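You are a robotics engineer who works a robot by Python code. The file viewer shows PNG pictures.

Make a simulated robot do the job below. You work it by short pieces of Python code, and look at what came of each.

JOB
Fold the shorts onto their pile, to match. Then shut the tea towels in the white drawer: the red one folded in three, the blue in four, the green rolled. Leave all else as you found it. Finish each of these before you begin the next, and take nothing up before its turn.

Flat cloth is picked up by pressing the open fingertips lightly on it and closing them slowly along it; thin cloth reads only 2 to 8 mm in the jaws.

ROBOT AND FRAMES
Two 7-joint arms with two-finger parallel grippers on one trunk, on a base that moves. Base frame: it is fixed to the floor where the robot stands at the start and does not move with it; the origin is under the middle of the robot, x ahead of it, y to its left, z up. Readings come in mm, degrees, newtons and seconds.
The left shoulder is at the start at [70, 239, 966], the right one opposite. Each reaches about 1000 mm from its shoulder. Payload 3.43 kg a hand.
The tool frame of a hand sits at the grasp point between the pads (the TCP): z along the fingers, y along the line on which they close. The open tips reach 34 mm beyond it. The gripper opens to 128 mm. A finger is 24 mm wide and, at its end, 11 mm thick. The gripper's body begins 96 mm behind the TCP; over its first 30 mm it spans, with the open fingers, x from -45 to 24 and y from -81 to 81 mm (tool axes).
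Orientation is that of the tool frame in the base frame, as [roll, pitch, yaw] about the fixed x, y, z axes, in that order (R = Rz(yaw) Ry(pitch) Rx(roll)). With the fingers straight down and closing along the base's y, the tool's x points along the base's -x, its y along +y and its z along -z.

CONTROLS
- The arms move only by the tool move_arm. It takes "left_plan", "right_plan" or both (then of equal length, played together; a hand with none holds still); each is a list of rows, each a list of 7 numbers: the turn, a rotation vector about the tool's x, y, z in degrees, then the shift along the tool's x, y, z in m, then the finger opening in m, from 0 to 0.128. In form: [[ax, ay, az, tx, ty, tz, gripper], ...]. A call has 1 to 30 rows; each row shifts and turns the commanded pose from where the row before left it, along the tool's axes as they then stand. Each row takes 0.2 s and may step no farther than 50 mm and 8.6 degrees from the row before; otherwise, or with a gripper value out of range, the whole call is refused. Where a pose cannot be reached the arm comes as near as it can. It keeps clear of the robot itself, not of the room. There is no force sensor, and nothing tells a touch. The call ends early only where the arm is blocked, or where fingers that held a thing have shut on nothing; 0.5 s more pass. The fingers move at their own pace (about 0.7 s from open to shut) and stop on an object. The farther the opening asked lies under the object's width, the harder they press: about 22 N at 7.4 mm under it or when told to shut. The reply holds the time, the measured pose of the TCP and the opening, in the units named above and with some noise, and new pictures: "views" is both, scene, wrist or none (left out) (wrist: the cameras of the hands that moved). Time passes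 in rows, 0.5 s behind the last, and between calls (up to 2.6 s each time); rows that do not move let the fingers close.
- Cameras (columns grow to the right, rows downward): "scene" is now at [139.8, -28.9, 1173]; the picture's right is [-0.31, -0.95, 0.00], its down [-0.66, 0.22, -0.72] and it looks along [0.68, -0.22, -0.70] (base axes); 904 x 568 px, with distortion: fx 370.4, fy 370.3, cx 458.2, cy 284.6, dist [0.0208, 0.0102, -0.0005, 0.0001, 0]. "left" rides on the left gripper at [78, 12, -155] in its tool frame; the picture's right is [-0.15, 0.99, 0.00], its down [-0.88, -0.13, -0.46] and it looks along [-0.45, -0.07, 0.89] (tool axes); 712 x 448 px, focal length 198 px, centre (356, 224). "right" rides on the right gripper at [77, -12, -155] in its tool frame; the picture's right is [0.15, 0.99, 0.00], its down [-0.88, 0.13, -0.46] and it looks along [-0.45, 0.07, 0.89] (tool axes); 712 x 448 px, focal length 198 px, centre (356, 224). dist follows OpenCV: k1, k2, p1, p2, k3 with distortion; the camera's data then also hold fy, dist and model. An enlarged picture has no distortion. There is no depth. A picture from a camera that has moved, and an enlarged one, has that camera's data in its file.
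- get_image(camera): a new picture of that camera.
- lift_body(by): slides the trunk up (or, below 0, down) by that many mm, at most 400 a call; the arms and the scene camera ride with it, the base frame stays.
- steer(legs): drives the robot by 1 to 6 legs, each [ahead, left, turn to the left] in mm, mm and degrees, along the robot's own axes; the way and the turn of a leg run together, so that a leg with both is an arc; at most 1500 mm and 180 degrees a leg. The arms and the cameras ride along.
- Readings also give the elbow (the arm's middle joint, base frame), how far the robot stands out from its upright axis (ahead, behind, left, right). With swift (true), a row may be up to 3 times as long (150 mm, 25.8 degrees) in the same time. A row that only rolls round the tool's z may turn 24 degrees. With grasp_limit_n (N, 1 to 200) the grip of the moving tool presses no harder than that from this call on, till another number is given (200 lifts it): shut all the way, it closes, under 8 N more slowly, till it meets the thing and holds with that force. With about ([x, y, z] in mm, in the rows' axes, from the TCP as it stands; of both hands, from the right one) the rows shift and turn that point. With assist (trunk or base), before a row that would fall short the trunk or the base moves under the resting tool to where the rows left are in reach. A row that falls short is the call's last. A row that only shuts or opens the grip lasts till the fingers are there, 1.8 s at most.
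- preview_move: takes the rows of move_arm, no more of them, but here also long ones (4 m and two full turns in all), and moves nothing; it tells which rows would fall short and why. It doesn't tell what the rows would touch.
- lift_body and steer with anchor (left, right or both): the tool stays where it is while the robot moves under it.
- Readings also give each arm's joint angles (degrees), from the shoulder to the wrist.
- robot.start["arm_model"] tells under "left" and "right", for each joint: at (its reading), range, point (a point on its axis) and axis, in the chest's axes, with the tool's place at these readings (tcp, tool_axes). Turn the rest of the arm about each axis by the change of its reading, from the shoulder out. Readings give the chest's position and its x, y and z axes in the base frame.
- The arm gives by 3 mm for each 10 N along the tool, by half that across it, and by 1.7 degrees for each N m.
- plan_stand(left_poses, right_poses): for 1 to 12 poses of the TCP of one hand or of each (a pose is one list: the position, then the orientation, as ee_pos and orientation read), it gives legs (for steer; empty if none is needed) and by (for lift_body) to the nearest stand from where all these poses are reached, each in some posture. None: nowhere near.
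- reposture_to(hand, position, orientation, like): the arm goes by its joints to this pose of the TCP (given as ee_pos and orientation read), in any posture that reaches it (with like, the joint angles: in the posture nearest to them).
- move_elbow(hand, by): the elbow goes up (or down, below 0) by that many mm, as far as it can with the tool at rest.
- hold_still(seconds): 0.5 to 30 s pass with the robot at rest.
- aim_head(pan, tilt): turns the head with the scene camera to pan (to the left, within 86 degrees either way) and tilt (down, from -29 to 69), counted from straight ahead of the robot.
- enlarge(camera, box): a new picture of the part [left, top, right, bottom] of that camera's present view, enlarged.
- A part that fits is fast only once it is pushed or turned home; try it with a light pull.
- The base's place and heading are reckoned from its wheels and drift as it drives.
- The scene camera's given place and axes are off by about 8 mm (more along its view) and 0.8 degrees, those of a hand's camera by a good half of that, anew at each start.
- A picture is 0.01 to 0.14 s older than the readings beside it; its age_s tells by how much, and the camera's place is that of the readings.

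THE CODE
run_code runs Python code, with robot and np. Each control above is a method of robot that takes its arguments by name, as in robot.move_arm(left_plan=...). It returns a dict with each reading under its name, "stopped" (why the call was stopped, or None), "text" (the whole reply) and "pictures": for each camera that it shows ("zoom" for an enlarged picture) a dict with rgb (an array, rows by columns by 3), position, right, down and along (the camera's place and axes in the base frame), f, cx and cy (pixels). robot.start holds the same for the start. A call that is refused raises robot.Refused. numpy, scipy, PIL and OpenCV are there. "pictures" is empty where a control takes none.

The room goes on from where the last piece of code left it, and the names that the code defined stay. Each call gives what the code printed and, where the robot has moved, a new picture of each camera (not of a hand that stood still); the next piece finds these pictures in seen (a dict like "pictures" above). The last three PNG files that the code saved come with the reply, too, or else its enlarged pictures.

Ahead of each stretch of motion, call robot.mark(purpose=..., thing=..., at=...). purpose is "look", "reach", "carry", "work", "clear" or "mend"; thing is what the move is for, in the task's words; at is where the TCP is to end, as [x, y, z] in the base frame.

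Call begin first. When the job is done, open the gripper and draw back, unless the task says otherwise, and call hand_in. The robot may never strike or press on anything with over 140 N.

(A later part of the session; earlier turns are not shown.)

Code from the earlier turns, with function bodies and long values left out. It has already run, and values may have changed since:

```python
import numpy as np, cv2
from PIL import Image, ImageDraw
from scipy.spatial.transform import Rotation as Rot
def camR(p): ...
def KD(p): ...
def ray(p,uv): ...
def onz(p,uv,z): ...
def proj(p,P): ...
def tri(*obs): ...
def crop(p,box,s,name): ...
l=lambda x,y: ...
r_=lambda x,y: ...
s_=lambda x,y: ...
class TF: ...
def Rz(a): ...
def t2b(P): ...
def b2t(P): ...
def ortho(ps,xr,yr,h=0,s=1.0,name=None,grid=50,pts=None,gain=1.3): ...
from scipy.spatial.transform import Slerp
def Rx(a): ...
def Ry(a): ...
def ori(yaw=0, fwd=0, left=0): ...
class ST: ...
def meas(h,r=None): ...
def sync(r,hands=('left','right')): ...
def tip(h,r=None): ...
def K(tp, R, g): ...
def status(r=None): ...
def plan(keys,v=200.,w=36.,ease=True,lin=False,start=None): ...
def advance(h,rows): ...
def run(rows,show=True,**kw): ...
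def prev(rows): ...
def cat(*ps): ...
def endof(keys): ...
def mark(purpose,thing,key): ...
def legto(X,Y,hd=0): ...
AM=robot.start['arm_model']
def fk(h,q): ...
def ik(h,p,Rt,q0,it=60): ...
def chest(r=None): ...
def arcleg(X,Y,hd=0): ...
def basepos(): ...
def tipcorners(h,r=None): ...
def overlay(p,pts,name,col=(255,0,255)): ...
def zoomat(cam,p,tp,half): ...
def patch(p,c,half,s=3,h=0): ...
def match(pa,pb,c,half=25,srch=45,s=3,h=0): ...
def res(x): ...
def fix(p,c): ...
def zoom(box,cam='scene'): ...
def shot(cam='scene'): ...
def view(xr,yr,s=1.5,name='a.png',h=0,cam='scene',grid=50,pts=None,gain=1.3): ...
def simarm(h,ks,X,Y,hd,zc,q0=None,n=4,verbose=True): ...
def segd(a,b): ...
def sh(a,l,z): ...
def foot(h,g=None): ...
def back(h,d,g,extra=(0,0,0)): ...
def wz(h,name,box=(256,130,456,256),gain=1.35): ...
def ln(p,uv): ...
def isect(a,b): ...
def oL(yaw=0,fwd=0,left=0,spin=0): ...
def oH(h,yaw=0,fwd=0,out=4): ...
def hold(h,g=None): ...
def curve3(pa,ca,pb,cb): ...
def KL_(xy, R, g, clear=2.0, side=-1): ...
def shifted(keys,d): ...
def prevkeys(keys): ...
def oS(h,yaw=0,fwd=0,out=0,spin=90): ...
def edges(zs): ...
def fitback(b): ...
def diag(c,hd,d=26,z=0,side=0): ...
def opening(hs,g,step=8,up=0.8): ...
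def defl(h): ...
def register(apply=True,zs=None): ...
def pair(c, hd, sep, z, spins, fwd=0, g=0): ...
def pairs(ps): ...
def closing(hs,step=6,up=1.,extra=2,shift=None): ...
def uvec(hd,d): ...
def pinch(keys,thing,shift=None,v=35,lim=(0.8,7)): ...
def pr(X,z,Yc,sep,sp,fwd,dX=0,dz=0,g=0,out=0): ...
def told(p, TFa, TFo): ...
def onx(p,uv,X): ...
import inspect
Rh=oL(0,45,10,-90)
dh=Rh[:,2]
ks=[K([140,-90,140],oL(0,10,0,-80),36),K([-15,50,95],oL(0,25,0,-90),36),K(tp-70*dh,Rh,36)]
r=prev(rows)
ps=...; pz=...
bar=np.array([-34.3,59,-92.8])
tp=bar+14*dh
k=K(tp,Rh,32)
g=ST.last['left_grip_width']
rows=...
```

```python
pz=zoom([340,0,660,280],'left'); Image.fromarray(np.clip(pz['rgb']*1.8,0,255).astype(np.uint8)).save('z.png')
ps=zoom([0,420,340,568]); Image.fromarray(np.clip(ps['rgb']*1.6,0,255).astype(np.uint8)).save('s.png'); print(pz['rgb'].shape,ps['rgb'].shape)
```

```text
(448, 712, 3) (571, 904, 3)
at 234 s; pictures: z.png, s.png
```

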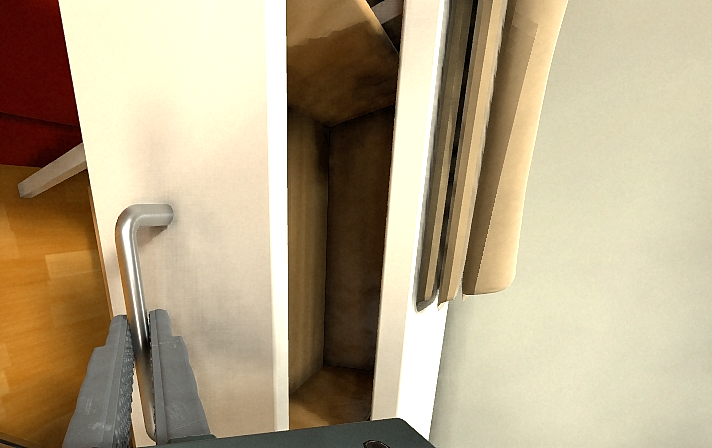

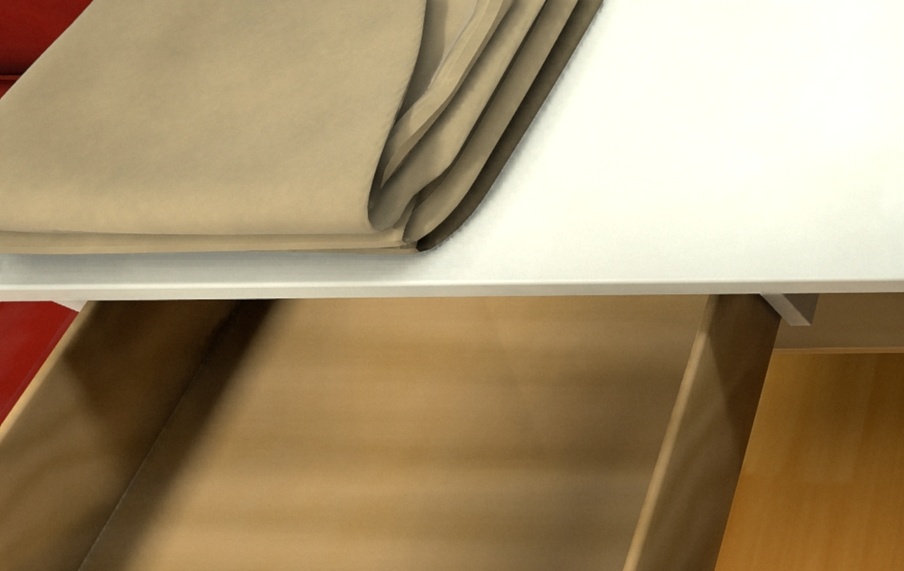

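```python
def ont(p,uv,ax,val):
    o,v=ray(p,uv); o=b2t(o); v=Rz(-TF.ang)@v; return o+v*(val-o[ax])/v[ax]
for z in (-145,-152,-158):
    print(z,'back-left',ont(pz,(328,127),2,z),'back-right',ont(pz,(323,367),2,z),'left floor line',ont(ps,(80,570),2,z),ont(ps,(236,303),2,z))
for z in (-33,-40,-48):
    print(z,'right top',ont(ps,(712,297),2,z),ont(ps,(628,570),2,z),'left top',ont(ps,(90,300),2,z),ont(ps,(0,432),2,z))
for z in (-160,-165): print('right bottom outer',ont(ps,(780,320),2,z),ont(ps,(715,570),2,z))
```

```text
-145 back-left [ 229.67  253.27 -145.  ] back-right [ 239.44 -142.78 -145.  ] left floor line [-123.68  253.04 -145.  ] [  35.37  255.88 -145.  ]
-152 back-left [ 252.3  258.7 -152. ] back-right [ 262.42 -151.82 -152.  ] left floor line [-122.8   259.11 -152.  ] [  37.57  261.97 -152.  ]
-158 back-left [ 271.7   263.36 -158.  ] back-right [ 282.13 -159.58 -158.  ] left floor line [-122.06  264.31 -158.  ] [  39.45  267.19 -158.  ]
-33 right top [   0.85 -145.24  -33.  ] [-141.01 -145.6   -33.  ] left top [  2.91 252.82 -33.  ] [-70.63 252.03 -33.  ]
-40 right top [   3.05 -142.07  -40.  ] [-140.17 -142.43  -40.  ] left top [  5.13 259.82 -40.  ] [-69.11 259.03 -40.  ]
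-48 right top [   5.57 -138.45  -48.  ] [-139.21 -138.81  -48.  ] left top [  7.68 267.83 -48.  ] [-67.38 267.02 -48.  ]
right bottom outer [  24.14 -143.86 -160.  ] [-126.4  -144.57 -160.  ]
right bottom outer [  25.61 -141.92 -165.  ] [-125.8  -142.64 -165.  ]
at 234 s; pictures: none, as the robot has not moved
```

```python
def errt(h): return Rz(-TF.ang)@(meas(h)[0]-ST.cmd[h][0])
mark('work','white drawer',K(tp+[-340,0,0],Rh,0))
run(plan({'left':[K(tp+[-250,0,0],Rh,0)]},v=40)); print(errt('left'))
```

```text
t 234.8 stopped None base [161.2, -545.0, -19.7] chest z 1243.5
left tip [-265.62   62.38 -101.45] dir [0.71, 0.17, -0.68] g 11.9 err [ 8.36 -1.78  0.67] elb [-299.05  178.23  333.  ] q [   4.4   72.9 -123.   110.5  -64.7  -87.7   55. ]
right tip [ 270.04 -661.43  110.28] dir [0.0, 0.07, -1.0] g 46.2 err [0.23 0.56 0.28] elb [  67.14 -919.41  515.  ] q [  96.9   33.7 -117.4   93.    97.2  -62.8  115.2]
[8.48 1.07 0.67]
at 235 s; pictures: scene, left
```

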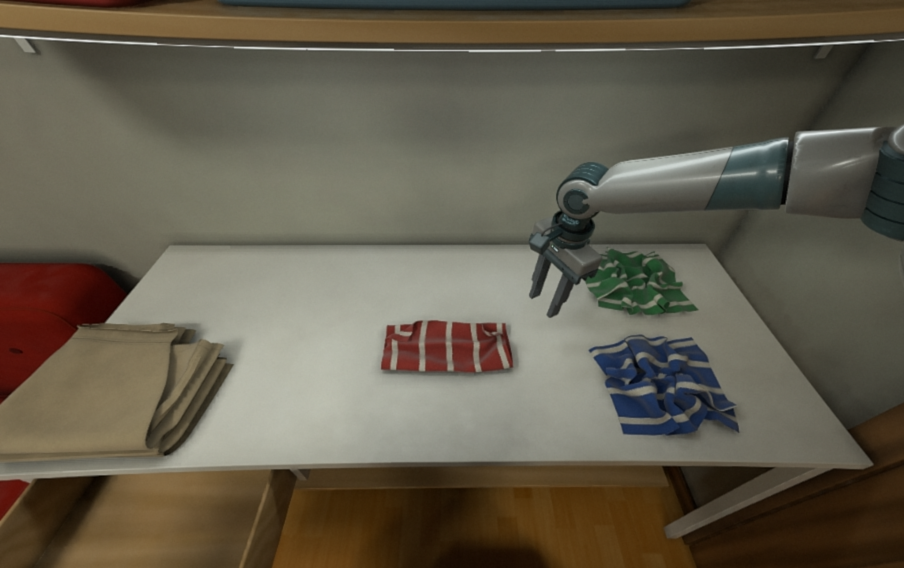

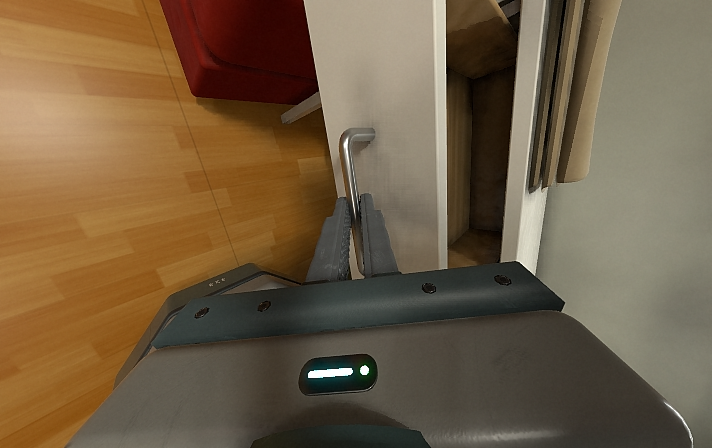

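```python
D=250
while D<385:
    D+=20
    rows=plan({'left':[K(tp+[-D,0,0],Rh,0)]},v=60,ease=False)
    if 'every row' not in robot.preview_move(left_plan=rows['left'])['text']: print('reach ends'); D-=20; break
    run(rows,show=False); e=errt('left'); print(D,e,ST.last['left_grip_width'],tip('left'))
    if e[0]>10.5 or ST.last['left_grip_width']<8: break
status()
```

```text
270 [7.48 1.16 0.77] 11.9 [-286.67   62.55 -101.39]
290 [7.46 1.16 0.77] 11.9 [-306.61   62.55 -101.3 ]
310 [7.22 1.19 0.77] 11.9 [-326.85   62.58 -101.3 ]
330 [7.26 1.32 0.77] 11.9 [-346.81   62.71 -101.3 ]
350 [7.37 1.26 0.77] 11.9 [-366.7    62.65 -101.3 ]
370 [7.35 1.27 0.77] 11.9 [-386.72   62.65 -101.3 ]
390 [10.18  1.31  0.77] 11.9 [-403.78   62.74 -101.17]
t 241.4 stopped None base [161.3, -545.1, -19.7] chest z 1243.6
left tip [-403.78   62.74 -101.17] dir [0.71, 0.17, -0.68] g 11.9 err [10.04 -2.12  0.77] elb [-373.96  153.14  293.  ] q [ -19.    64.9 -115.    97.3  -71.2  -99.    61.8]
right tip [ 270.63 -662.22  109.78] dir [-0.0, 0.07, -1.0] g 46.2 err [ 0.53 -0.44 -0.22] elb [  67.47 -920.35  515.  ] q [  96.8   33.7 -117.4   92.9   97.2  -62.8  115.1]
at 241 s; pictures: scene, left
```

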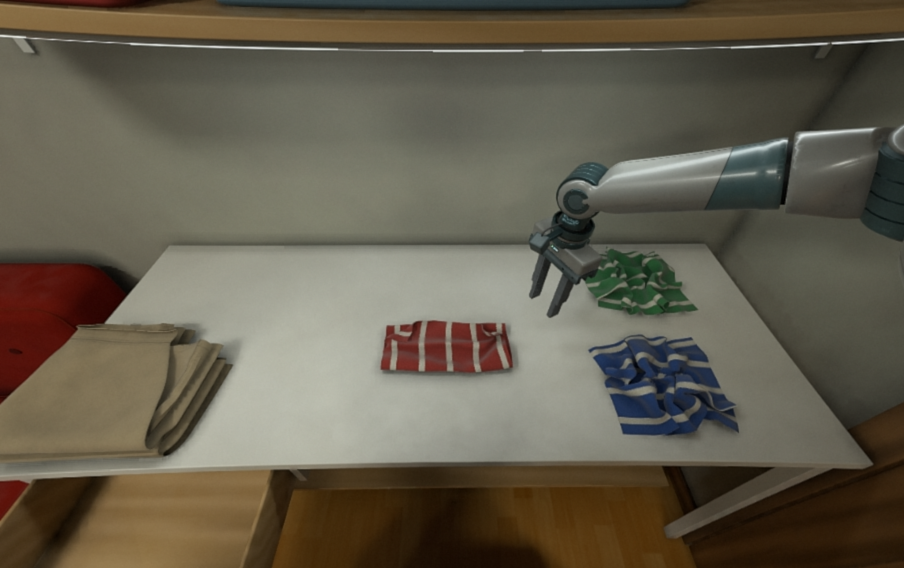

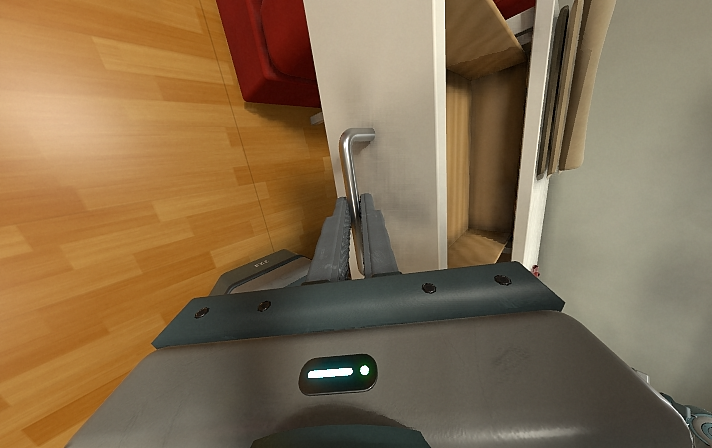

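```python
ps=zoom([372,292,523,387]); Image.fromarray(np.clip(ps['rgb']*1.5,0,255).astype(np.uint8)).save('s.png')
pr_=shot('right'); Image.fromarray(pr_['rgb']).save('w.png')
view((120,360),(-640,-280),s=3,name='a.png',h=6,grid=25,gain=1.6);
```

```text
at 241 s; pictures: s.png, w.png, a.png
```

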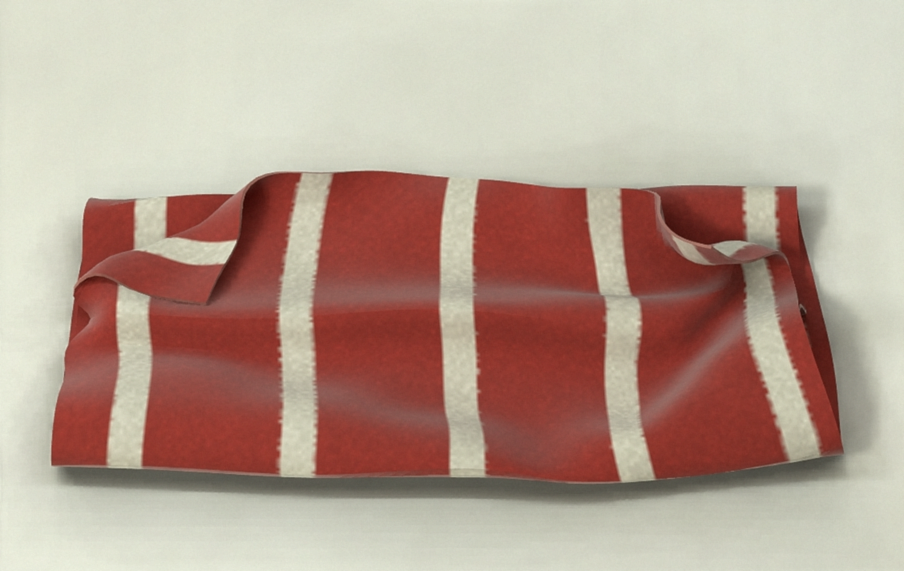

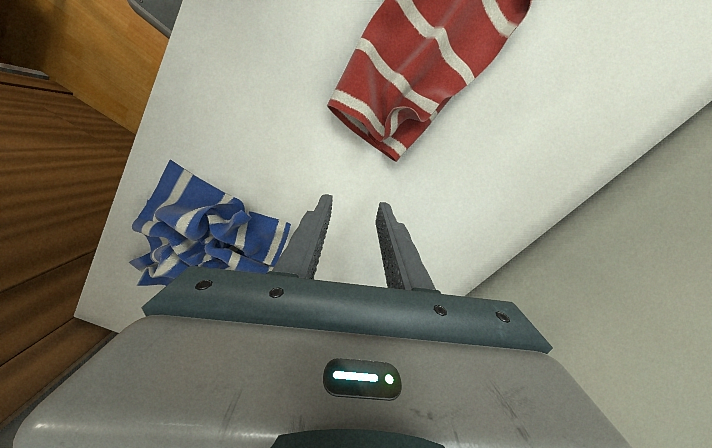

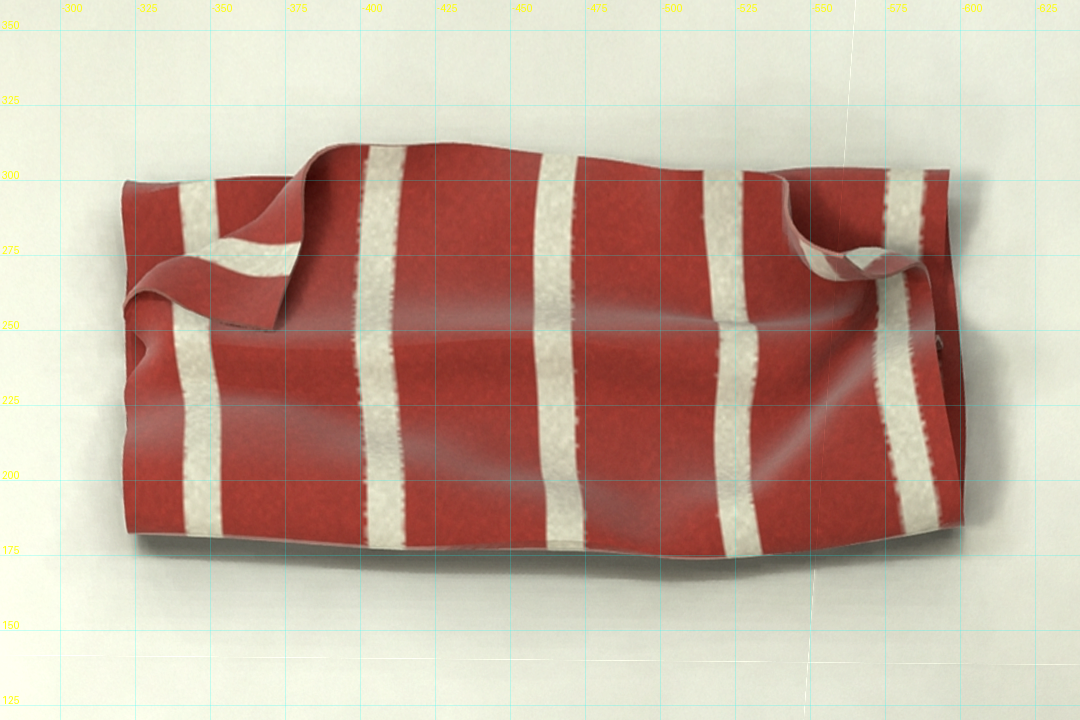

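```python
pz=zoom([300,40,510,172],'right'); Image.fromarray(np.clip(pz['rgb']*1.3,0,255).astype(np.uint8)).save('z.png')
pz2=zoom([320,85,440,165],'right'); Image.fromarray(np.clip(pz2['rgb']*1.5,0,255).astype(np.uint8)).save('w.png')
```

```text
at 241 s; pictures: z.png, w.png
```

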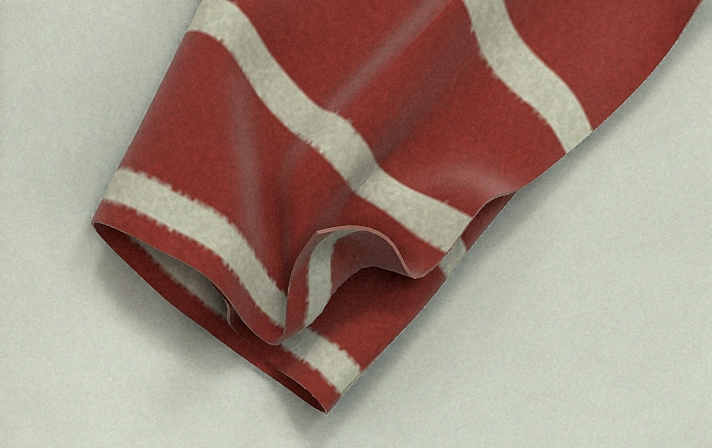

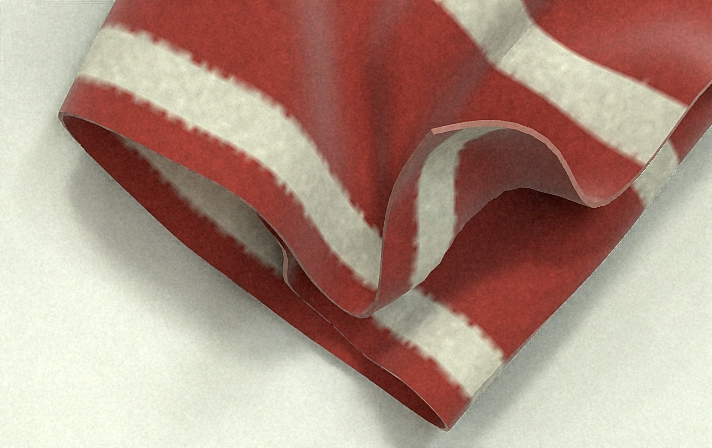

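```python
def pr2(X,z,Yc,sep,fwd=0,yaw=0,g=0,out=0):
    u=Rz(yaw)@np.array([0,sep/2,0]); c=np.array([X,Yc,z])
    return K(c+u,oS('left',yaw,fwd,out),g),K(c-u,oS('right',yaw,fwd,out),g)
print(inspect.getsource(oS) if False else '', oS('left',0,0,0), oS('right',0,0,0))
qL=[91,40,-108,94,92,-70,0]; qR=[97,34,-117,93,97,-63,-30]
def evalstand(X,Y,hd,seq,verbose=False):
    c=np.array([X,Y])+uvec(hd,420)
    ps=[pr2(c[0],140,c[1],190,0,hd)]+seq
    P=pairs(ps); res={}
    A=Rz(TF.ang+hd); c0=t2b([X,Y,0]); c0[2]=1244; worst=0; marg=99; pts={}
    for h,q in(('left',qL),('right',qR)):
        q=np.array(q,float); x,R,_,_=fk(h,q); pts[h]=[]; lo,hi=np.array(AM[h]['range']).T
        for k in P[h]:
            p=A.T@(k[0]-c0);Rt=A.T@k[1]; sl=Slerp([0,1],Rot.from_matrix([R,Rt]))
            for s in (.25,.5,.75,1): q,e=ik(h,x+(p-x)*s,sl(s).as_matrix(),q)
            x,R=p,Rt; worst=max(worst,e); marg=min(marg,np.minimum(q-lo,hi-q).min()); pts[h].append(b2t(fk(h,q)[2]@A.T+c0))
            if verbose: print(h,q.round(),'elb',pts[h][-1][3].round(),'wr',pts[h][-1][5].round())
    return round(worst,1),round(marg),round(min(segd(a,b) for a,b in zip(pts['left'],pts['right'])))
seq=[pr2(-190,-30,95,190,0),pr2(-60,-138,95,190,12)]
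for st in ((-376,-350,55),(-376,-300,45),(-420,-300,40),(-480,-280,30),(-540,-200,20),(-560,-100,10),(-560,0,0)):
    print(st,evalstand(*st,seq))
```

```text
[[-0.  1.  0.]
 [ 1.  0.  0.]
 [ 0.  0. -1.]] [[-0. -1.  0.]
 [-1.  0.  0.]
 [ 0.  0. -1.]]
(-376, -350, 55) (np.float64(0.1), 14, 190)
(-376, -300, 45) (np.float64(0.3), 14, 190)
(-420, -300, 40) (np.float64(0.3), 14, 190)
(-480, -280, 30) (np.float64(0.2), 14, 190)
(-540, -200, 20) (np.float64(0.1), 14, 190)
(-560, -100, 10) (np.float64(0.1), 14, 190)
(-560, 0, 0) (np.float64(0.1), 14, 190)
at 241 s; pictures: none, as the robot has not moved
```

```python
for st in ((-376,-462,50),(-376,-380,50),(-376,-330,45),(-376,-380,65)):
    print(st); print(evalstand(*st,seq,True))
print({k:v for k,v in ST.last.items() if 'stand' in k or 'out' in k or 'extent' in k}); print([k for k in ST.last if k not in('pictures','text')])
```

```text
(-376, -462, 50)
left [  94.   28. -110.  130.   82.  -74.   12.] elb [-401.  156.  506.] wr [-179.  -79.  410.]
left [  83.   37. -119.   86.   86.  -57.  -88.] elb [-471.  166.  427.] wr [-190.  190.  240.]
left [  68.   22. -112.   59.   90.  -42. -100.] elb [-380.  117.  325.] wr [-116.  190.  126.]
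right [ 102.   26. -119.  130.   83.  -65.   14.] elb [ 224. -366.  556.] wr [ -33. -201.  410.]
right [  78.   -8. -116.   84.   80.  -65.   56.] elb [  44. -194.  389.] wr [-190.   -0.  240.]
right [  71.   -7. -126.   69.   73.  -61.   49.] elb [  44. -213.  334.] wr [-116.   -0.  126.]
(np.float64(0.2), 14, 186)
(-376, -380, 50)
left [  94.   28. -110.  130.   82.  -74.   12.] elb [-401.  238.  506.] wr [-179.    3.  410.]
left [  84.   36. -122.  100.   78.  -56.  -71.] elb [-462.  248.  432.] wr [-190.  190.  240.]
left [  70.   23. -117.   74.   76.  -41.  -78.] elb [-381.  204.  336.] wr [-116.  190.  126.]
right [ 102.   26. -119.  130.   83.  -65.   14.] elb [ 224. -284.  556.] wr [ -33. -119.  410.]
right [  78.   -2. -117.  101.   72.  -66.   69.] elb [  84. -137.  384.] wr [-190.   -0.  240.]
right [  72.    1. -128.   87.   63.  -63.   63.] elb [  93. -161.  338.] wr [-116.    0.  126.]
(np.float64(0.1), 14, 190)
(-376, -330, 45)
left [  94.   28. -110.  130.   82.  -74.   12.] elb [-347.  288.  506.] wr [-146.   34.  410.]
left [  85.   40. -125.  110.   71.  -56.  -58.] elb [-438.  309.  436.] wr [-190.  190.  240.]
left [  71.   28. -121.   86.   64.  -41.  -60.] elb [-362.  269.  345.] wr [-116.  190.  126.]
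right [ 102.   26. -119.  130.   83.  -65.   14.] elb [ 230. -286.  556.] wr [ -12. -100.  410.]
right [  77.   -3. -118.  106.   68.  -68.   72.] elb [  94. -124.  375.] wr [-190.   -0.  240.]
right [  71.   -0. -129.   93.   59.  -65.   65.] elb [ 105. -151.  333.] wr [-116.    0.  126.]
(np.float64(0.1), 14, 190)
(-376, -380, 65)
left [  94.   28. -110.  130.   82.  -74.   12.] elb [-561.  211.  506.] wr [-285.   41.  410.]
left [  82.   17. -117.   86.   83.  -60.  -82.] elb [-481.  196.  412.] wr [-190.  190.  240.]
left [  67.    3. -113.   56.   84.  -46.  -96.] elb [-396.  133.  308.] wr [-116.  190.  126.]
right [ 102.   26. -119.  130.   83.  -65.   14.] elb [ 178. -132.  556.] wr [-112.  -40.  410.]
right [  78.   13. -118.  111.   66.  -66.   81.] elb [105. -77. 386.] wr [-190.   -0.  240.]
right [  72.   16. -128.   98.   58.  -64.   75.] elb [ 121. -105.  343.] wr [-116.    0.  126.]
(np.float64(0.2), 14, 188)
{"left joints allow a turn about the tool's z of": [240.0, -110.0], 'stands out': [710.0, 300.0, 690.0, 540.0]}
['stopped', 'time', 'left_ee_pos', 'left_orientation', 'left_grip_width', 'left_joint angles', 'left_elbow', 'right_ee_pos', 'right_orientation', 'right_grip_width', 'right_joint angles', 'right_elbow', "left joints allow a turn about the tool's z of", 'trunk travel left (down, up)', 'robot x, y, heading', 'stands out', 'chest position', 'chest axes', 'head pan, tilt']
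at 241 s; pictures: none, as the robot has not moved
```

```python
print(oS('left',0,0,4)[:,2],oS('right',0,0,4)[:,2])
th=tip('left'); thc=np.array([th[0],tp[1],tp[2]])
k0=K(thc+[1,0,0],Rh,34)
kL=[K(thc-60*dh+[0,0,3],Rh,34),K([-420,70,20],oL(0,38,5,-90),34),K([-210,90,70],oL(0,18,0,-90),0),K([-10,20,110],oL(0,4,0,-90),0),K([170,-250,95],oS('left',0,0,3),0),K([226,-387,45],oS('left',0,0,4),0)]
sp=[-50,-30,10,45,80,90]
kR=[K(p,oL(0,0,4,s),0) for p,s in zip(([270,-662,110],[268,-658,110],[262,-645,108],[254,-625,104],[238,-570,85],[230,-539,45]),sp)]
r0=plan({'left':[k0]},v=30,ease=False); r0['left']+=[[0,0,0,0,0,0,.034]]
rows=plan({'left':kL,'right':kR},v=[130,220,260,260,260,200],w=40,start={'left':k0,'right':(*ST.cmd['right'],46)})
full={'left':r0['left']+rows['left'],'right':[[0,0,0,0,0,0,.046]]*len(r0['left'])+rows['right']}
r=prev(full)
a=simarm('left',kL,-373,-463,-.5,1244); b=simarm('right',kR,-373,-463,-.5,1244); print(segd(a[-1],b[-1]))
```

```text
[ 0.   -0.07 -1.  ] [ 0.    0.07 -1.  ]
33 rows: left hand would fall short: row 14, 15, 16, 17 (row 14: joint 1, 2 at its end (1 is at the shoulder); short by 22.0 mm and 0.0 degrees; another posture of the arm reaches the last pose; with assist the robot looks for a place from which the rows are in reach)
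left tip [-446.   51.  -58.] err 0 q [ -23.   66. -117.  102.  -74. -104.   59.] elb [-391.  158.  309.] wr [-633.    4.  130.]
left tip [-420.   70.   20.] err 0 q [ -20.   83. -121.  116.  -82.  -94.   58.] elb [-345.  198.  414.] wr [-586.   46.  232.]
left tip [-210.   90.   70.] err 0 q [-10. 118. -83. 137. -48. -30.  48.] elb [-268.  171.  654.] wr [-293.   90.  327.]
left tip [-10.  20. 110.] err 0 q [-43. 145. -27. 131.   7.  -8.  40.] elb [-48.  33. 717.] wr [-29.  20. 379.]
left tip [ 170. -250.   95.] err 31 q [-64. 145.  32. 116.  95. -36. -22.] elb [ 33.   5. 621.] wr [ 150. -202.  381.]
left tip [ 226. -387.   45.] err 150 q [-64. 145.  34. 116.  96. -23. -22.] elb [ 34.   5. 622.] wr [ 152. -211.  390.]
right tip [ 270. -662.  110.] err 0 q [  96.   33. -117.   90.   98.  -63.  104.] elb [  64. -915.  511.] wr [ 270. -681.  379.]
right tip [ 268. -658.  110.] err 0 q [  95.   33. -116.   91.   97.  -64.   84.] elb [  64. -914.  508.] wr [ 268. -677.  379.]
right tip [ 262. -645.  108.] err 0 q [  94.   32. -114.   92.   96.  -65.   47.] elb [  67. -910.  503.] wr [ 262. -664.  377.]
right tip [ 254. -625.  104.] err 0 q [  93.   31. -113.   93.   94.  -65.   15.] elb [  72. -901.  497.] wr [ 254. -644.  373.]
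right tip [ 238. -570.   85.] err 0 q [  91.   26. -113.   94.   91.  -64.  -13.] elb [  89. -864.  484.] wr [ 238. -589.  354.]
right tip [ 230. -539.   45.] err 0 q [  88.   21. -114.   92.   88.  -61.  -20.] elb [  99. -835.  458.] wr [ 230. -558.  314.]
335.081649367345
at 241 s; pictures: scene
```

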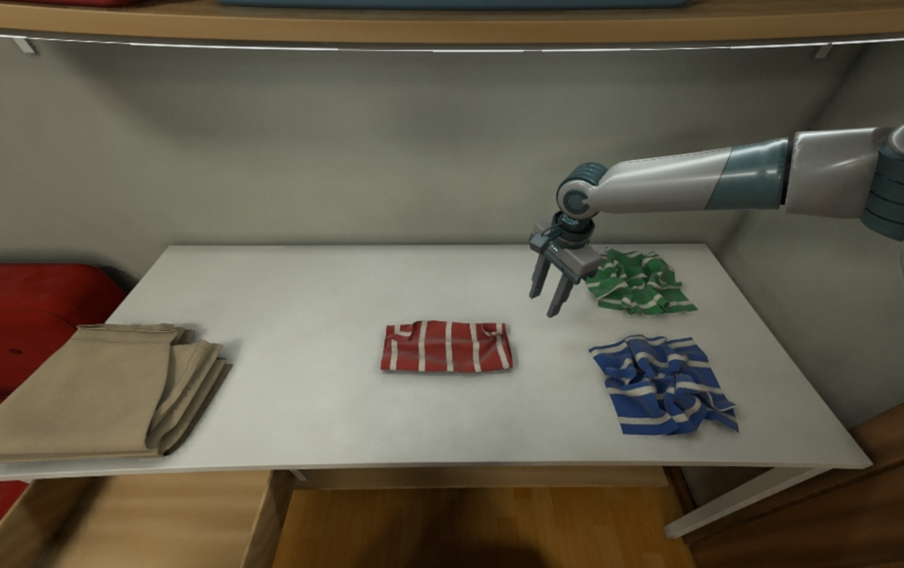

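```python
def tryL(mid):
    kL=[K(thc-55*dh+[0,0,3],Rh,34)]+mid+[K([226,-387,45],oS('left',0,0,4),0)]
    rows=plan({'left':kL},v=240,w=40,start={'left':k0})
    r=prev({'left':r0['left']+rows['left']}); return kL
cands={
 'a':[K([-410,60,10],oL(0,42,10,-90),34),K([-150,55,20],oL(0,35,8,-90),0),K([-20,30,95],oL(0,22,0,-90),0),K([150,-150,110],oL(0,8,0,-90),0)],
 'b':[K([-410,60,10],oL(0,35,15,-90),34),K([-150,70,10],oL(0,20,15,-90),0),K([-20,20,80],oL(0,10,10,-90),0),K([150,-150,100],oL(0,4,0,-90),0)],
 'c':[K([-410,80,10],oL(0,42,10,-90),34),K([-150,130,20],oL(0,35,8,-90),0),K([0,80,105],oL(0,22,0,-90),0),K([160,-150,110],oL(0,8,0,-90),0)],
}
for n,m in cands.items():
    print(n); kL=tryL(m); simarm('left',kL,-373,-463,-.5,1244)
```

```text
a
30 rows: every row is in reach
left tip [-442.   52.  -61.] err 0 q [ -22.   66. -117.  102.  -73. -103.   59.] elb [-390.  159.  309.] wr [-630.    5.  127.]
left tip [-410.   60.   10.] err 0 q [ -21.   78. -119.  117.  -78. -101.   54.] elb [-357.  190.  381.] wr [-588.   13.  208.]
left tip [-150.   55.   20.] err 0 q [  5.  99. -95. 138. -42. -57.  31.] elb [-307.  205.  520.] wr [-303.   17.  239.]
left tip [-20.  30.  95.] err 0 q [ -3. 109. -48. 138.  28. -34. -11.] elb [-274.  190.  601.] wr [-121.   30.  345.]
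left tip [ 150. -150.  110.] err 0 q [  34.   46.  -32.  122.   56. -111.  -42.] elb [-106.   71.  245.] wr [ 112. -150.  377.]
left tip [ 226. -387.   45.] err 0 q [  45.   16.  -47.   93.   47. -109.  -38.] elb [   9. -133.  207.] wr [ 226. -368.  314.]
b
30 rows: every row is in reach
left tip [-442.   52.  -61.] err 0 q [ -22.   66. -117.  102.  -73. -103.   59.] elb [-390.  159.  309.] wr [-630.    5.  127.]
left tip [-410.   60.   10.] err 0 q [ -19.   80. -119.  124.  -70.  -98.   48.] elb [-350.  194.  393.] wr [-560.  -10.  224.]
left tip [-150.   70.   10.] err 0 q [  9.  98. -85. 141.  -6. -58.   6.] elb [-303.  205.  516.] wr [-239.    0.  255.]
left tip [-20.  20.  80.] err 0 q [ 20.  91. -51. 139.  51. -72. -31.] elb [-275.  205.  473.] wr [-66. -27. 342.]
left tip [ 150. -150.  100.] err 0 q [  42.   51.  -46.  118.   63. -103.  -38.] elb [-90.  93. 290.] wr [ 131. -150.  369.]
left tip [ 226. -387.   45.] err 0 q [  50.   20.  -56.   93.   54. -103.  -33.] elb [  25. -107.  237.] wr [ 226. -368.  314.]
c
31 rows: left hand would fall short: row 14, 15, 16 (row 14: joint 1, 2 at its end (1 is at the shoulder); short by 63.0 mm and 2.0 degrees; another posture of the arm reaches the last pose; with assist the robot looks for a place from which the rows are in reach)
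left tip [-442.   52.  -61.] err 0 q [ -22.   66. -117.  102.  -73. -103.   59.] elb [-390.  159.  309.] wr [-630.    5.  127.]
left tip [-410.   80.   10.] err 0 q [ -20.   79. -119.  115.  -78.  -99.   57.] elb [-353.  193.  391.] wr [-588.   33.  208.]
left tip [-150.  130.   20.] err 0 q [  2. 104. -92. 128. -51. -47.  46.] elb [-306.  200.  560.] wr [-303.   92.  239.]
left tip [  0.  80. 105.] err 0 q [-21. 121. -41. 131.   6. -18.  18.] elb [-206.  153.  668.] wr [-101.   80.  355.]
left tip [ 160. -150.  110.] err 0 q [-57. 145.  19. 120.  80. -32. -13.] elb [ 14.  11. 654.] wr [ 122. -150.  377.]
left tip [ 226. -387.   45.] err 150 q [-64. 145.  35. 119.  83. -25.  -9.] elb [ 34.   4. 622.] wr [ 139. -220.  392.]
at 241 s; pictures: scene
```

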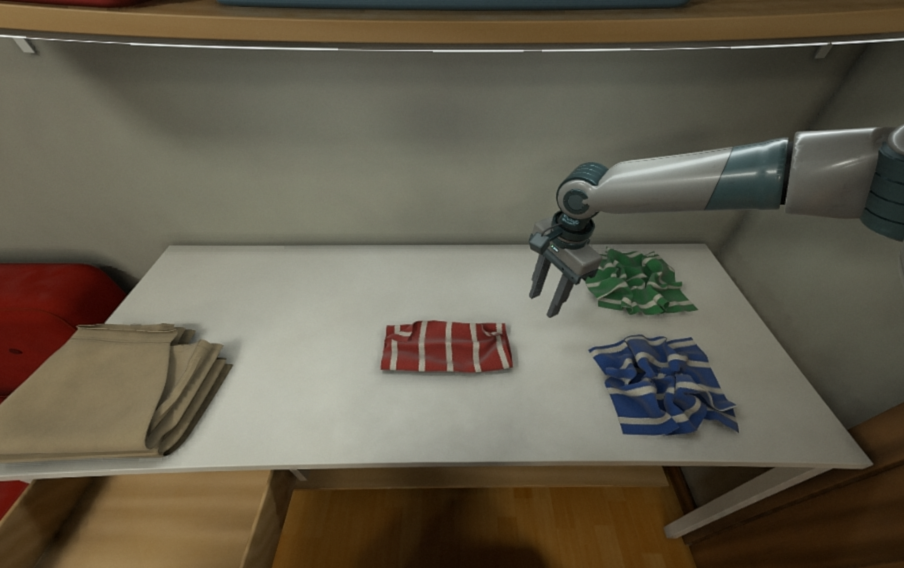

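```python
kL=[K(thc-55*dh+[0,0,3],Rh,34)]+cands['b']+[K([226,-387,45],oS('left',0,0,4),0)]
kL[3]=K([-20,15,90],oL(0,10,10,-90),0)
rows=plan({'left':kL,'right':kR},v=[130,220,260,260,260,200],w=40,start={'left':k0,'right':(*ST.cmd['right'],46)})
full={'left':r0['left']+rows['left'],'right':[[0,0,0,0,0,0,.046]]*len(r0['left'])+rows['right']}
r=prev(full)
if 'every row' in r['text']:
    n=len(r0['left'])+7
    mark('clear','white drawer handle',kL[1]); 
    rel={h:full[h][:len(r0['left'])] for h in full}; run({'left':rel['left']},show=False)
    mark('reach','red tea towel',kL[-1]); run(rows)
    zl=zoom([256,110,476,250],'left'); Image.fromarray(zl['rgb']).save('w.png')
    zr=zoom([236,110,456,250],'right'); Image.fromarray(zr['rgb']).save('z.png')
```

```text
36 rows: every row is in reach
t 251.0 stopped None base [161.2, -545.0, -19.7] chest z 1248.2
left tip [ 225.02 -387.55   45.28] dir [0.0, -0.07, -1.0] g 0.0 err [-1.22 -0.15  0.28] elb [ 40.24 -86.76 263.  ] q [ 53.8  22.9 -63.4  96.2  59.1 -98.6 -27.3]
right tip [ 229.65 -539.69   45.38] dir [0.0, 0.07, -1.0] g 0.0 err [-0.64 -0.45  0.38] elb [ 103.64 -838.88  463.  ] q [  88.    22.  -114.6   94.3   86.8  -61.1  -17.5]
at 251 s; pictures: scene, right, left, w.png, z.png
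```

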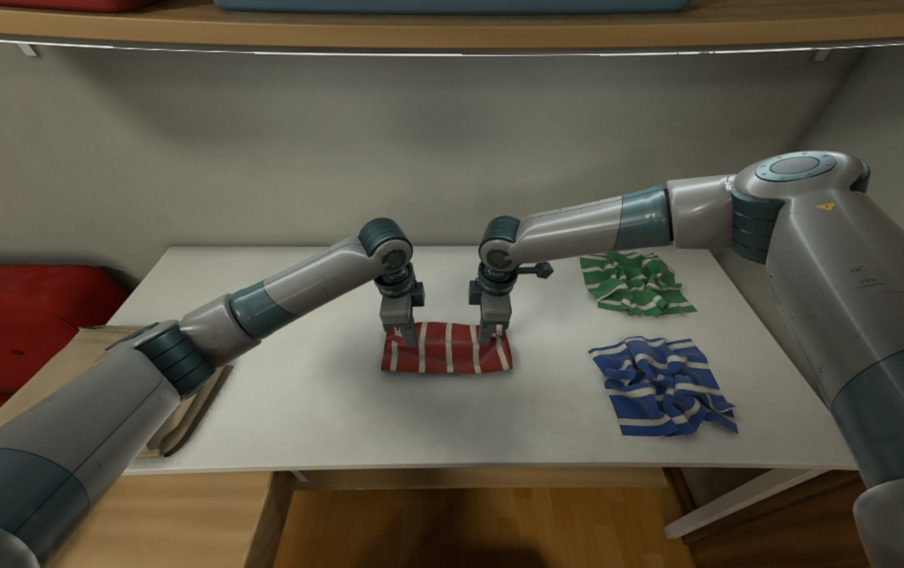

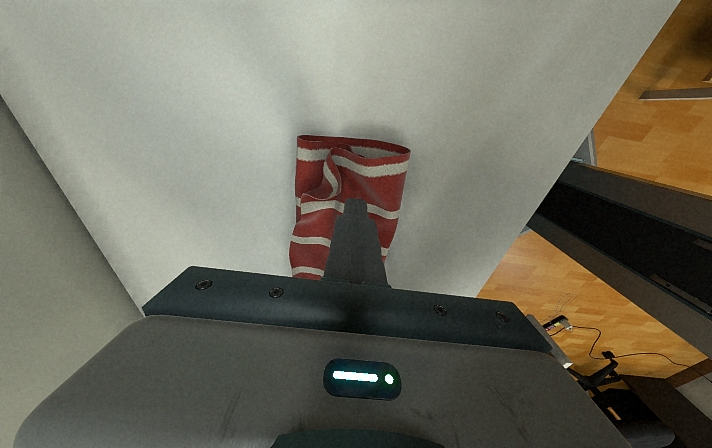

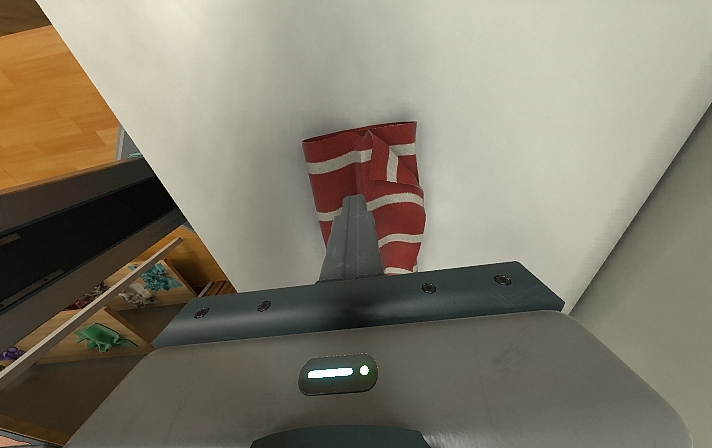

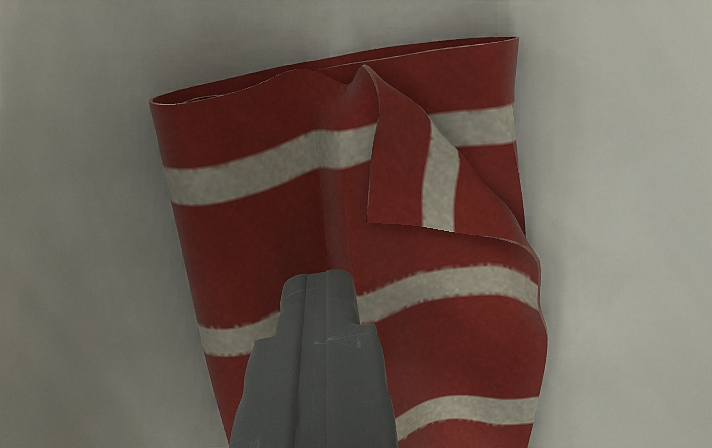

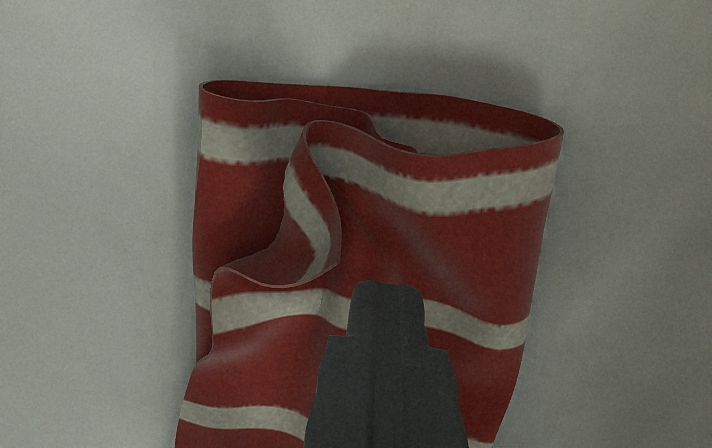

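```python
for obs in ([(zl,(368,221)),(ps,(208,304))],[(zl,(365,66)),(ps,(76,290))],[(zl,(517,38)),(ps,(88,200))],[(zr,(338,263)),(pz2,(433,131))],[(zr,(203,85)),(ps,(796,188))],[(zr,(562,125)),(pz2,(62,117))],[(zr,(315,122)),(pz2,(365,316))]):
    X,e=tri(*obs); print(b2t(X),e)
```

```text
[ 243.81 -373.19   15.13] [0.1, 0.1]
[ 248.46 -324.34   17.62] [0.2, 0.2]
[ 294.98 -323.32   11.89] [0.9, 0.9]
[ 244.2  -562.9    64.88] [0.6, 0.6]
[ 293.42 -594.74   17.34] [0.7, 0.7]
[ 184.81 -602.88   32.67] [0.0, 0.0]
[ 257.42 -593.42   40.75] [2.0, 2.0]
at 251 s; pictures: none, as the robot has not moved
```

```python
RL,RR=oS('left',0,0,4),oS('right',0,0,4)
kL=[K([226,-389,10],RL,0),K([250,-370,9],RL,0),K([303,-329,12],RL,0),K([318,-320,45],RL,0)]
kR=[K([230,-539,20],RR,0),K([253,-555,16],RR,0),K([303,-588,15],RR,0),K([318,-597,45],RR,0)]
rows=plan({'left':kL,'right':kR},v=[70,70,80,90]); r=prev(rows)
mark('work','red tea towel',kL[-1]); run(rows)
zl=zoom([236,110,476,280],'left'); Image.fromarray(zl['rgb']).save('w.png')
zr=zoom([236,110,476,280],'right'); Image.fromarray(zr['rgb']).save('z.png')
ps=zoom([372,292,523,387]); Image.fromarray(np.clip(ps['rgb']*1.5,0,255).astype(np.uint8)).save('s.png')
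```

```text
12 rows: every row is in reach
t 254.1 stopped None base [161.2, -545.0, -19.7] chest z 1248.2
left tip [ 317.75 -319.89   45.18] dir [0.0, -0.07, -1.0] g 0.0 err [-0.26  0.21  0.18] elb [ 56.93 -79.98 294.  ] q [ 58.7  23.8 -61.4  78.1  61.5 -93.8 -44. ]
right tip [ 318.2  -597.08   45.68] dir [-0.0, 0.07, -1.0] g 0.0 err [ 0.19 -0.09  0.68] elb [ 101.52 -844.92  450.  ] q [  85.9   22.8 -111.2   76.3   94.2  -63.7  -37.9]
at 254 s; pictures: scene, right, left, w.png, z.png, s.png
```

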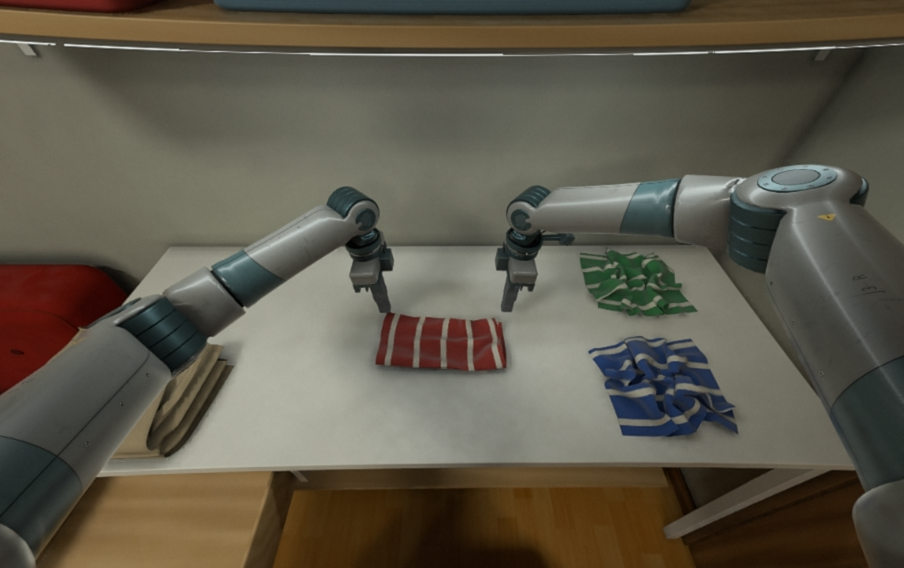

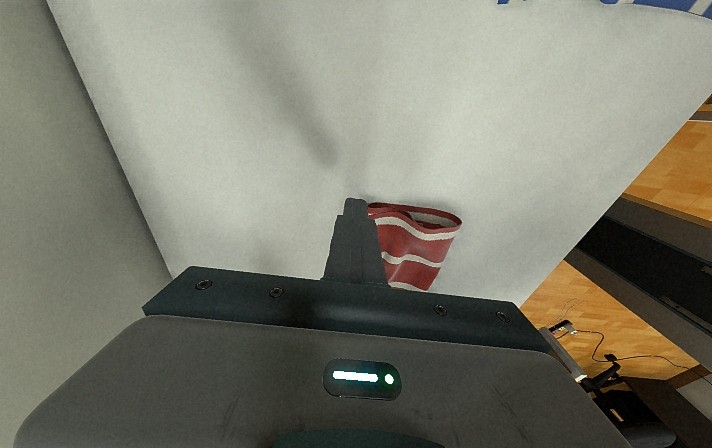

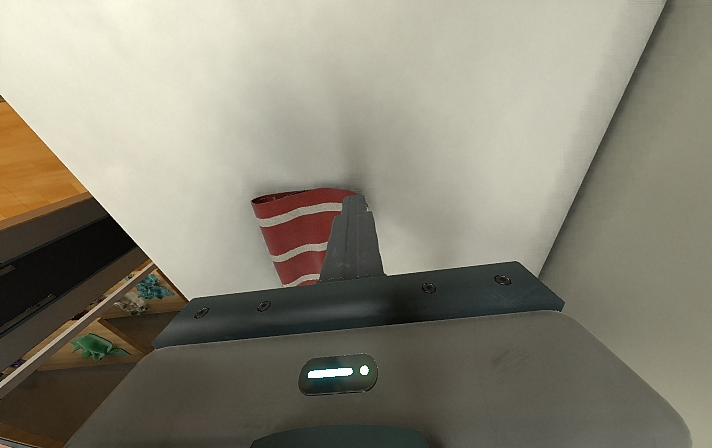

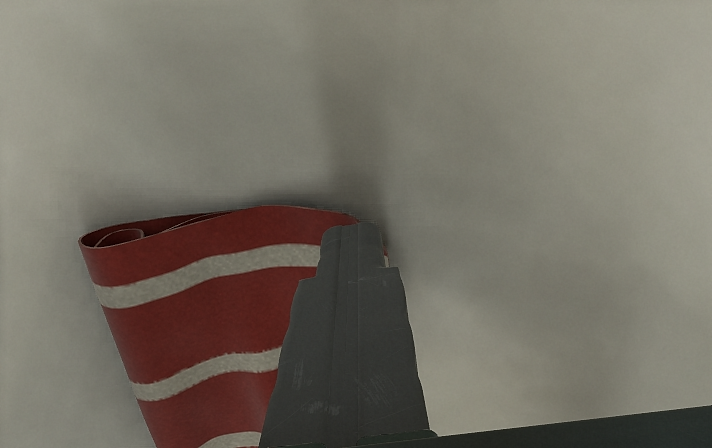

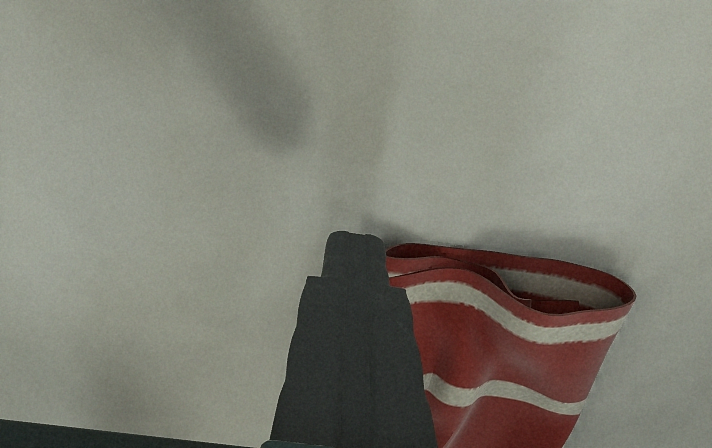

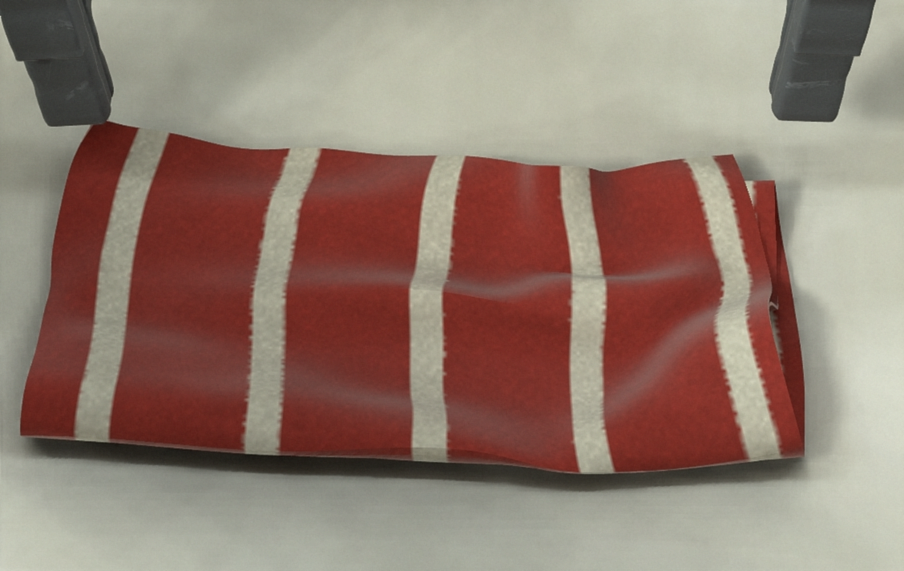

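```python
for obs in ([(zl,(82,238)),(ps,(22,435))],[(zr,(635,297)),(ps,(804,456))],[(zr,(390,252)),(ps,(775,182))]):
    X,e=tri(*obs); print(b2t(X),e)
for uv in ((95,124),(152,130),(305,148),(450,156),(575,167),(700,156),(733,155)):
    print(uv,[ont(ps,uv,2,z)[:2].round() for z in (8,16,24)])
view((140,380),(-630,-270),s=3,name='a.png',h=14,grid=25,gain=1.6);
```

```text
[ 194.86 -311.08   11.41] [0.6, 0.6]
[ 181.19 -585.16   16.75] [0.9, 0.9]
[ 299.64 -588.07   17.2 ] [1.7, 1.7]
(95, 124) [array([ 339., -319.]), array([ 333., -321.]), array([ 326., -322.])]
(152, 130) [array([ 336., -342.]), array([ 329., -343.]), array([ 323., -345.])]
(305, 148) [array([ 326., -403.]), array([ 320., -404.]), array([ 313., -405.])]
(450, 156) [array([ 322., -461.]), array([ 315., -461.]), array([ 309., -461.])]
(575, 167) [array([ 316., -510.]), array([ 310., -510.]), array([ 303., -509.])]
(700, 156) [array([ 321., -560.]), array([ 315., -559.]), array([ 308., -558.])]
(733, 155) [array([ 322., -573.]), array([ 315., -572.]), array([ 309., -571.])]
at 254 s; pictures: a.png
```

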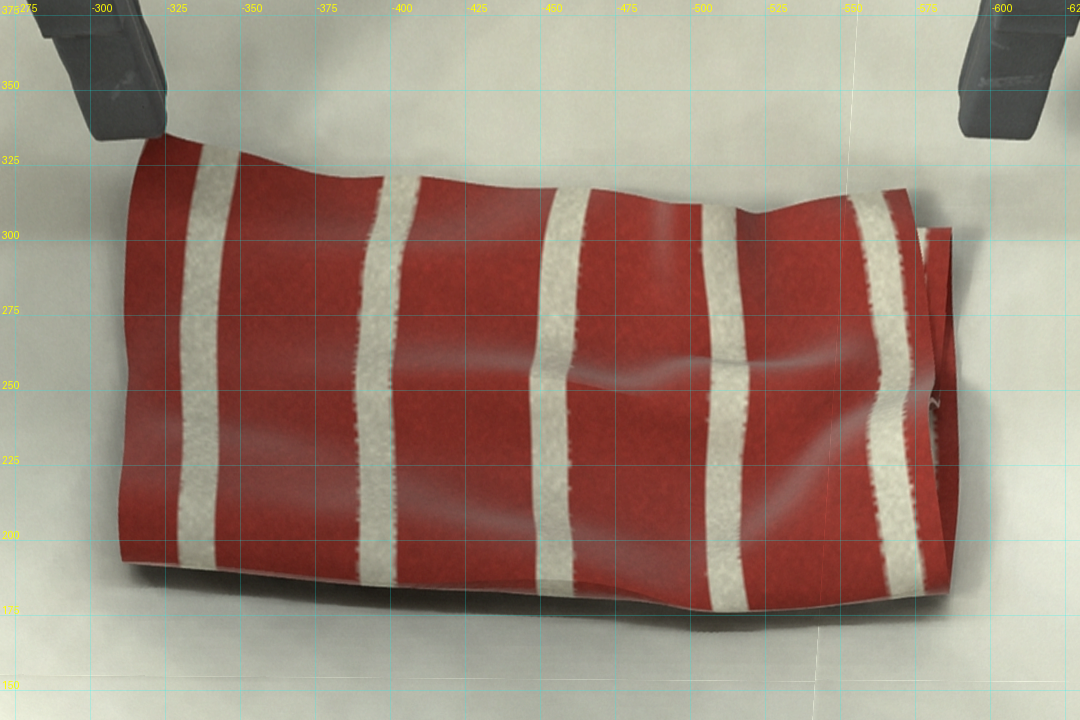

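```python
RL,RR=oS('left',-2,0,0),oS('right',-2,0,0)
kL=[K([285,-350,45],RL,50),K([274,-360,25],RL,50),K([274,-360,3.5],RL,50)]
kR=[K([280,-550,48],RR,50),K([269,-537,28],RR,50),K([269,-537,3.5],RR,50)]
rows=plan({'left':kL,'right':kR},v=[70,60,35]); prev(rows)
mark('reach','red tea towel',kL[-1]); run(rows); print(defl('left'),defl('right'))
zl=zoom([256,130,456,256],'left'); Image.fromarray(zl['rgb']).save('w.png')
zr=zoom([256,130,456,256],'right'); Image.fromarray(zr['rgb']).save('z.png')
```

```text
12 rows: every row is in reach
t 256.9 stopped None base [161.2, -545.0, -19.7] chest z 1248.2
left tip [ 273.43 -360.08    4.8 ] dir [0.0, -0.0, -1.0] g 50.0 err [-0.66  0.21  1.3 ] elb [  49.   -102.77  267.  ] q [ 55.1  20.8 -65.6  82.9  56.3 -94.6 -37.6]
right tip [ 269.6  -536.99    5.4 ] dir [0.0, 0.0, -1.0] g 50.0 err [ 0.5  -0.22  1.9 ] elb [ 114.11 -796.04  436.  ] q [  84.4   15.9 -115.7   80.9   88.5  -62.1  -22.1]
1.2999999999999545 1.8999999999999773
at 257 s; pictures: scene, right, left, w.png, z.png
```

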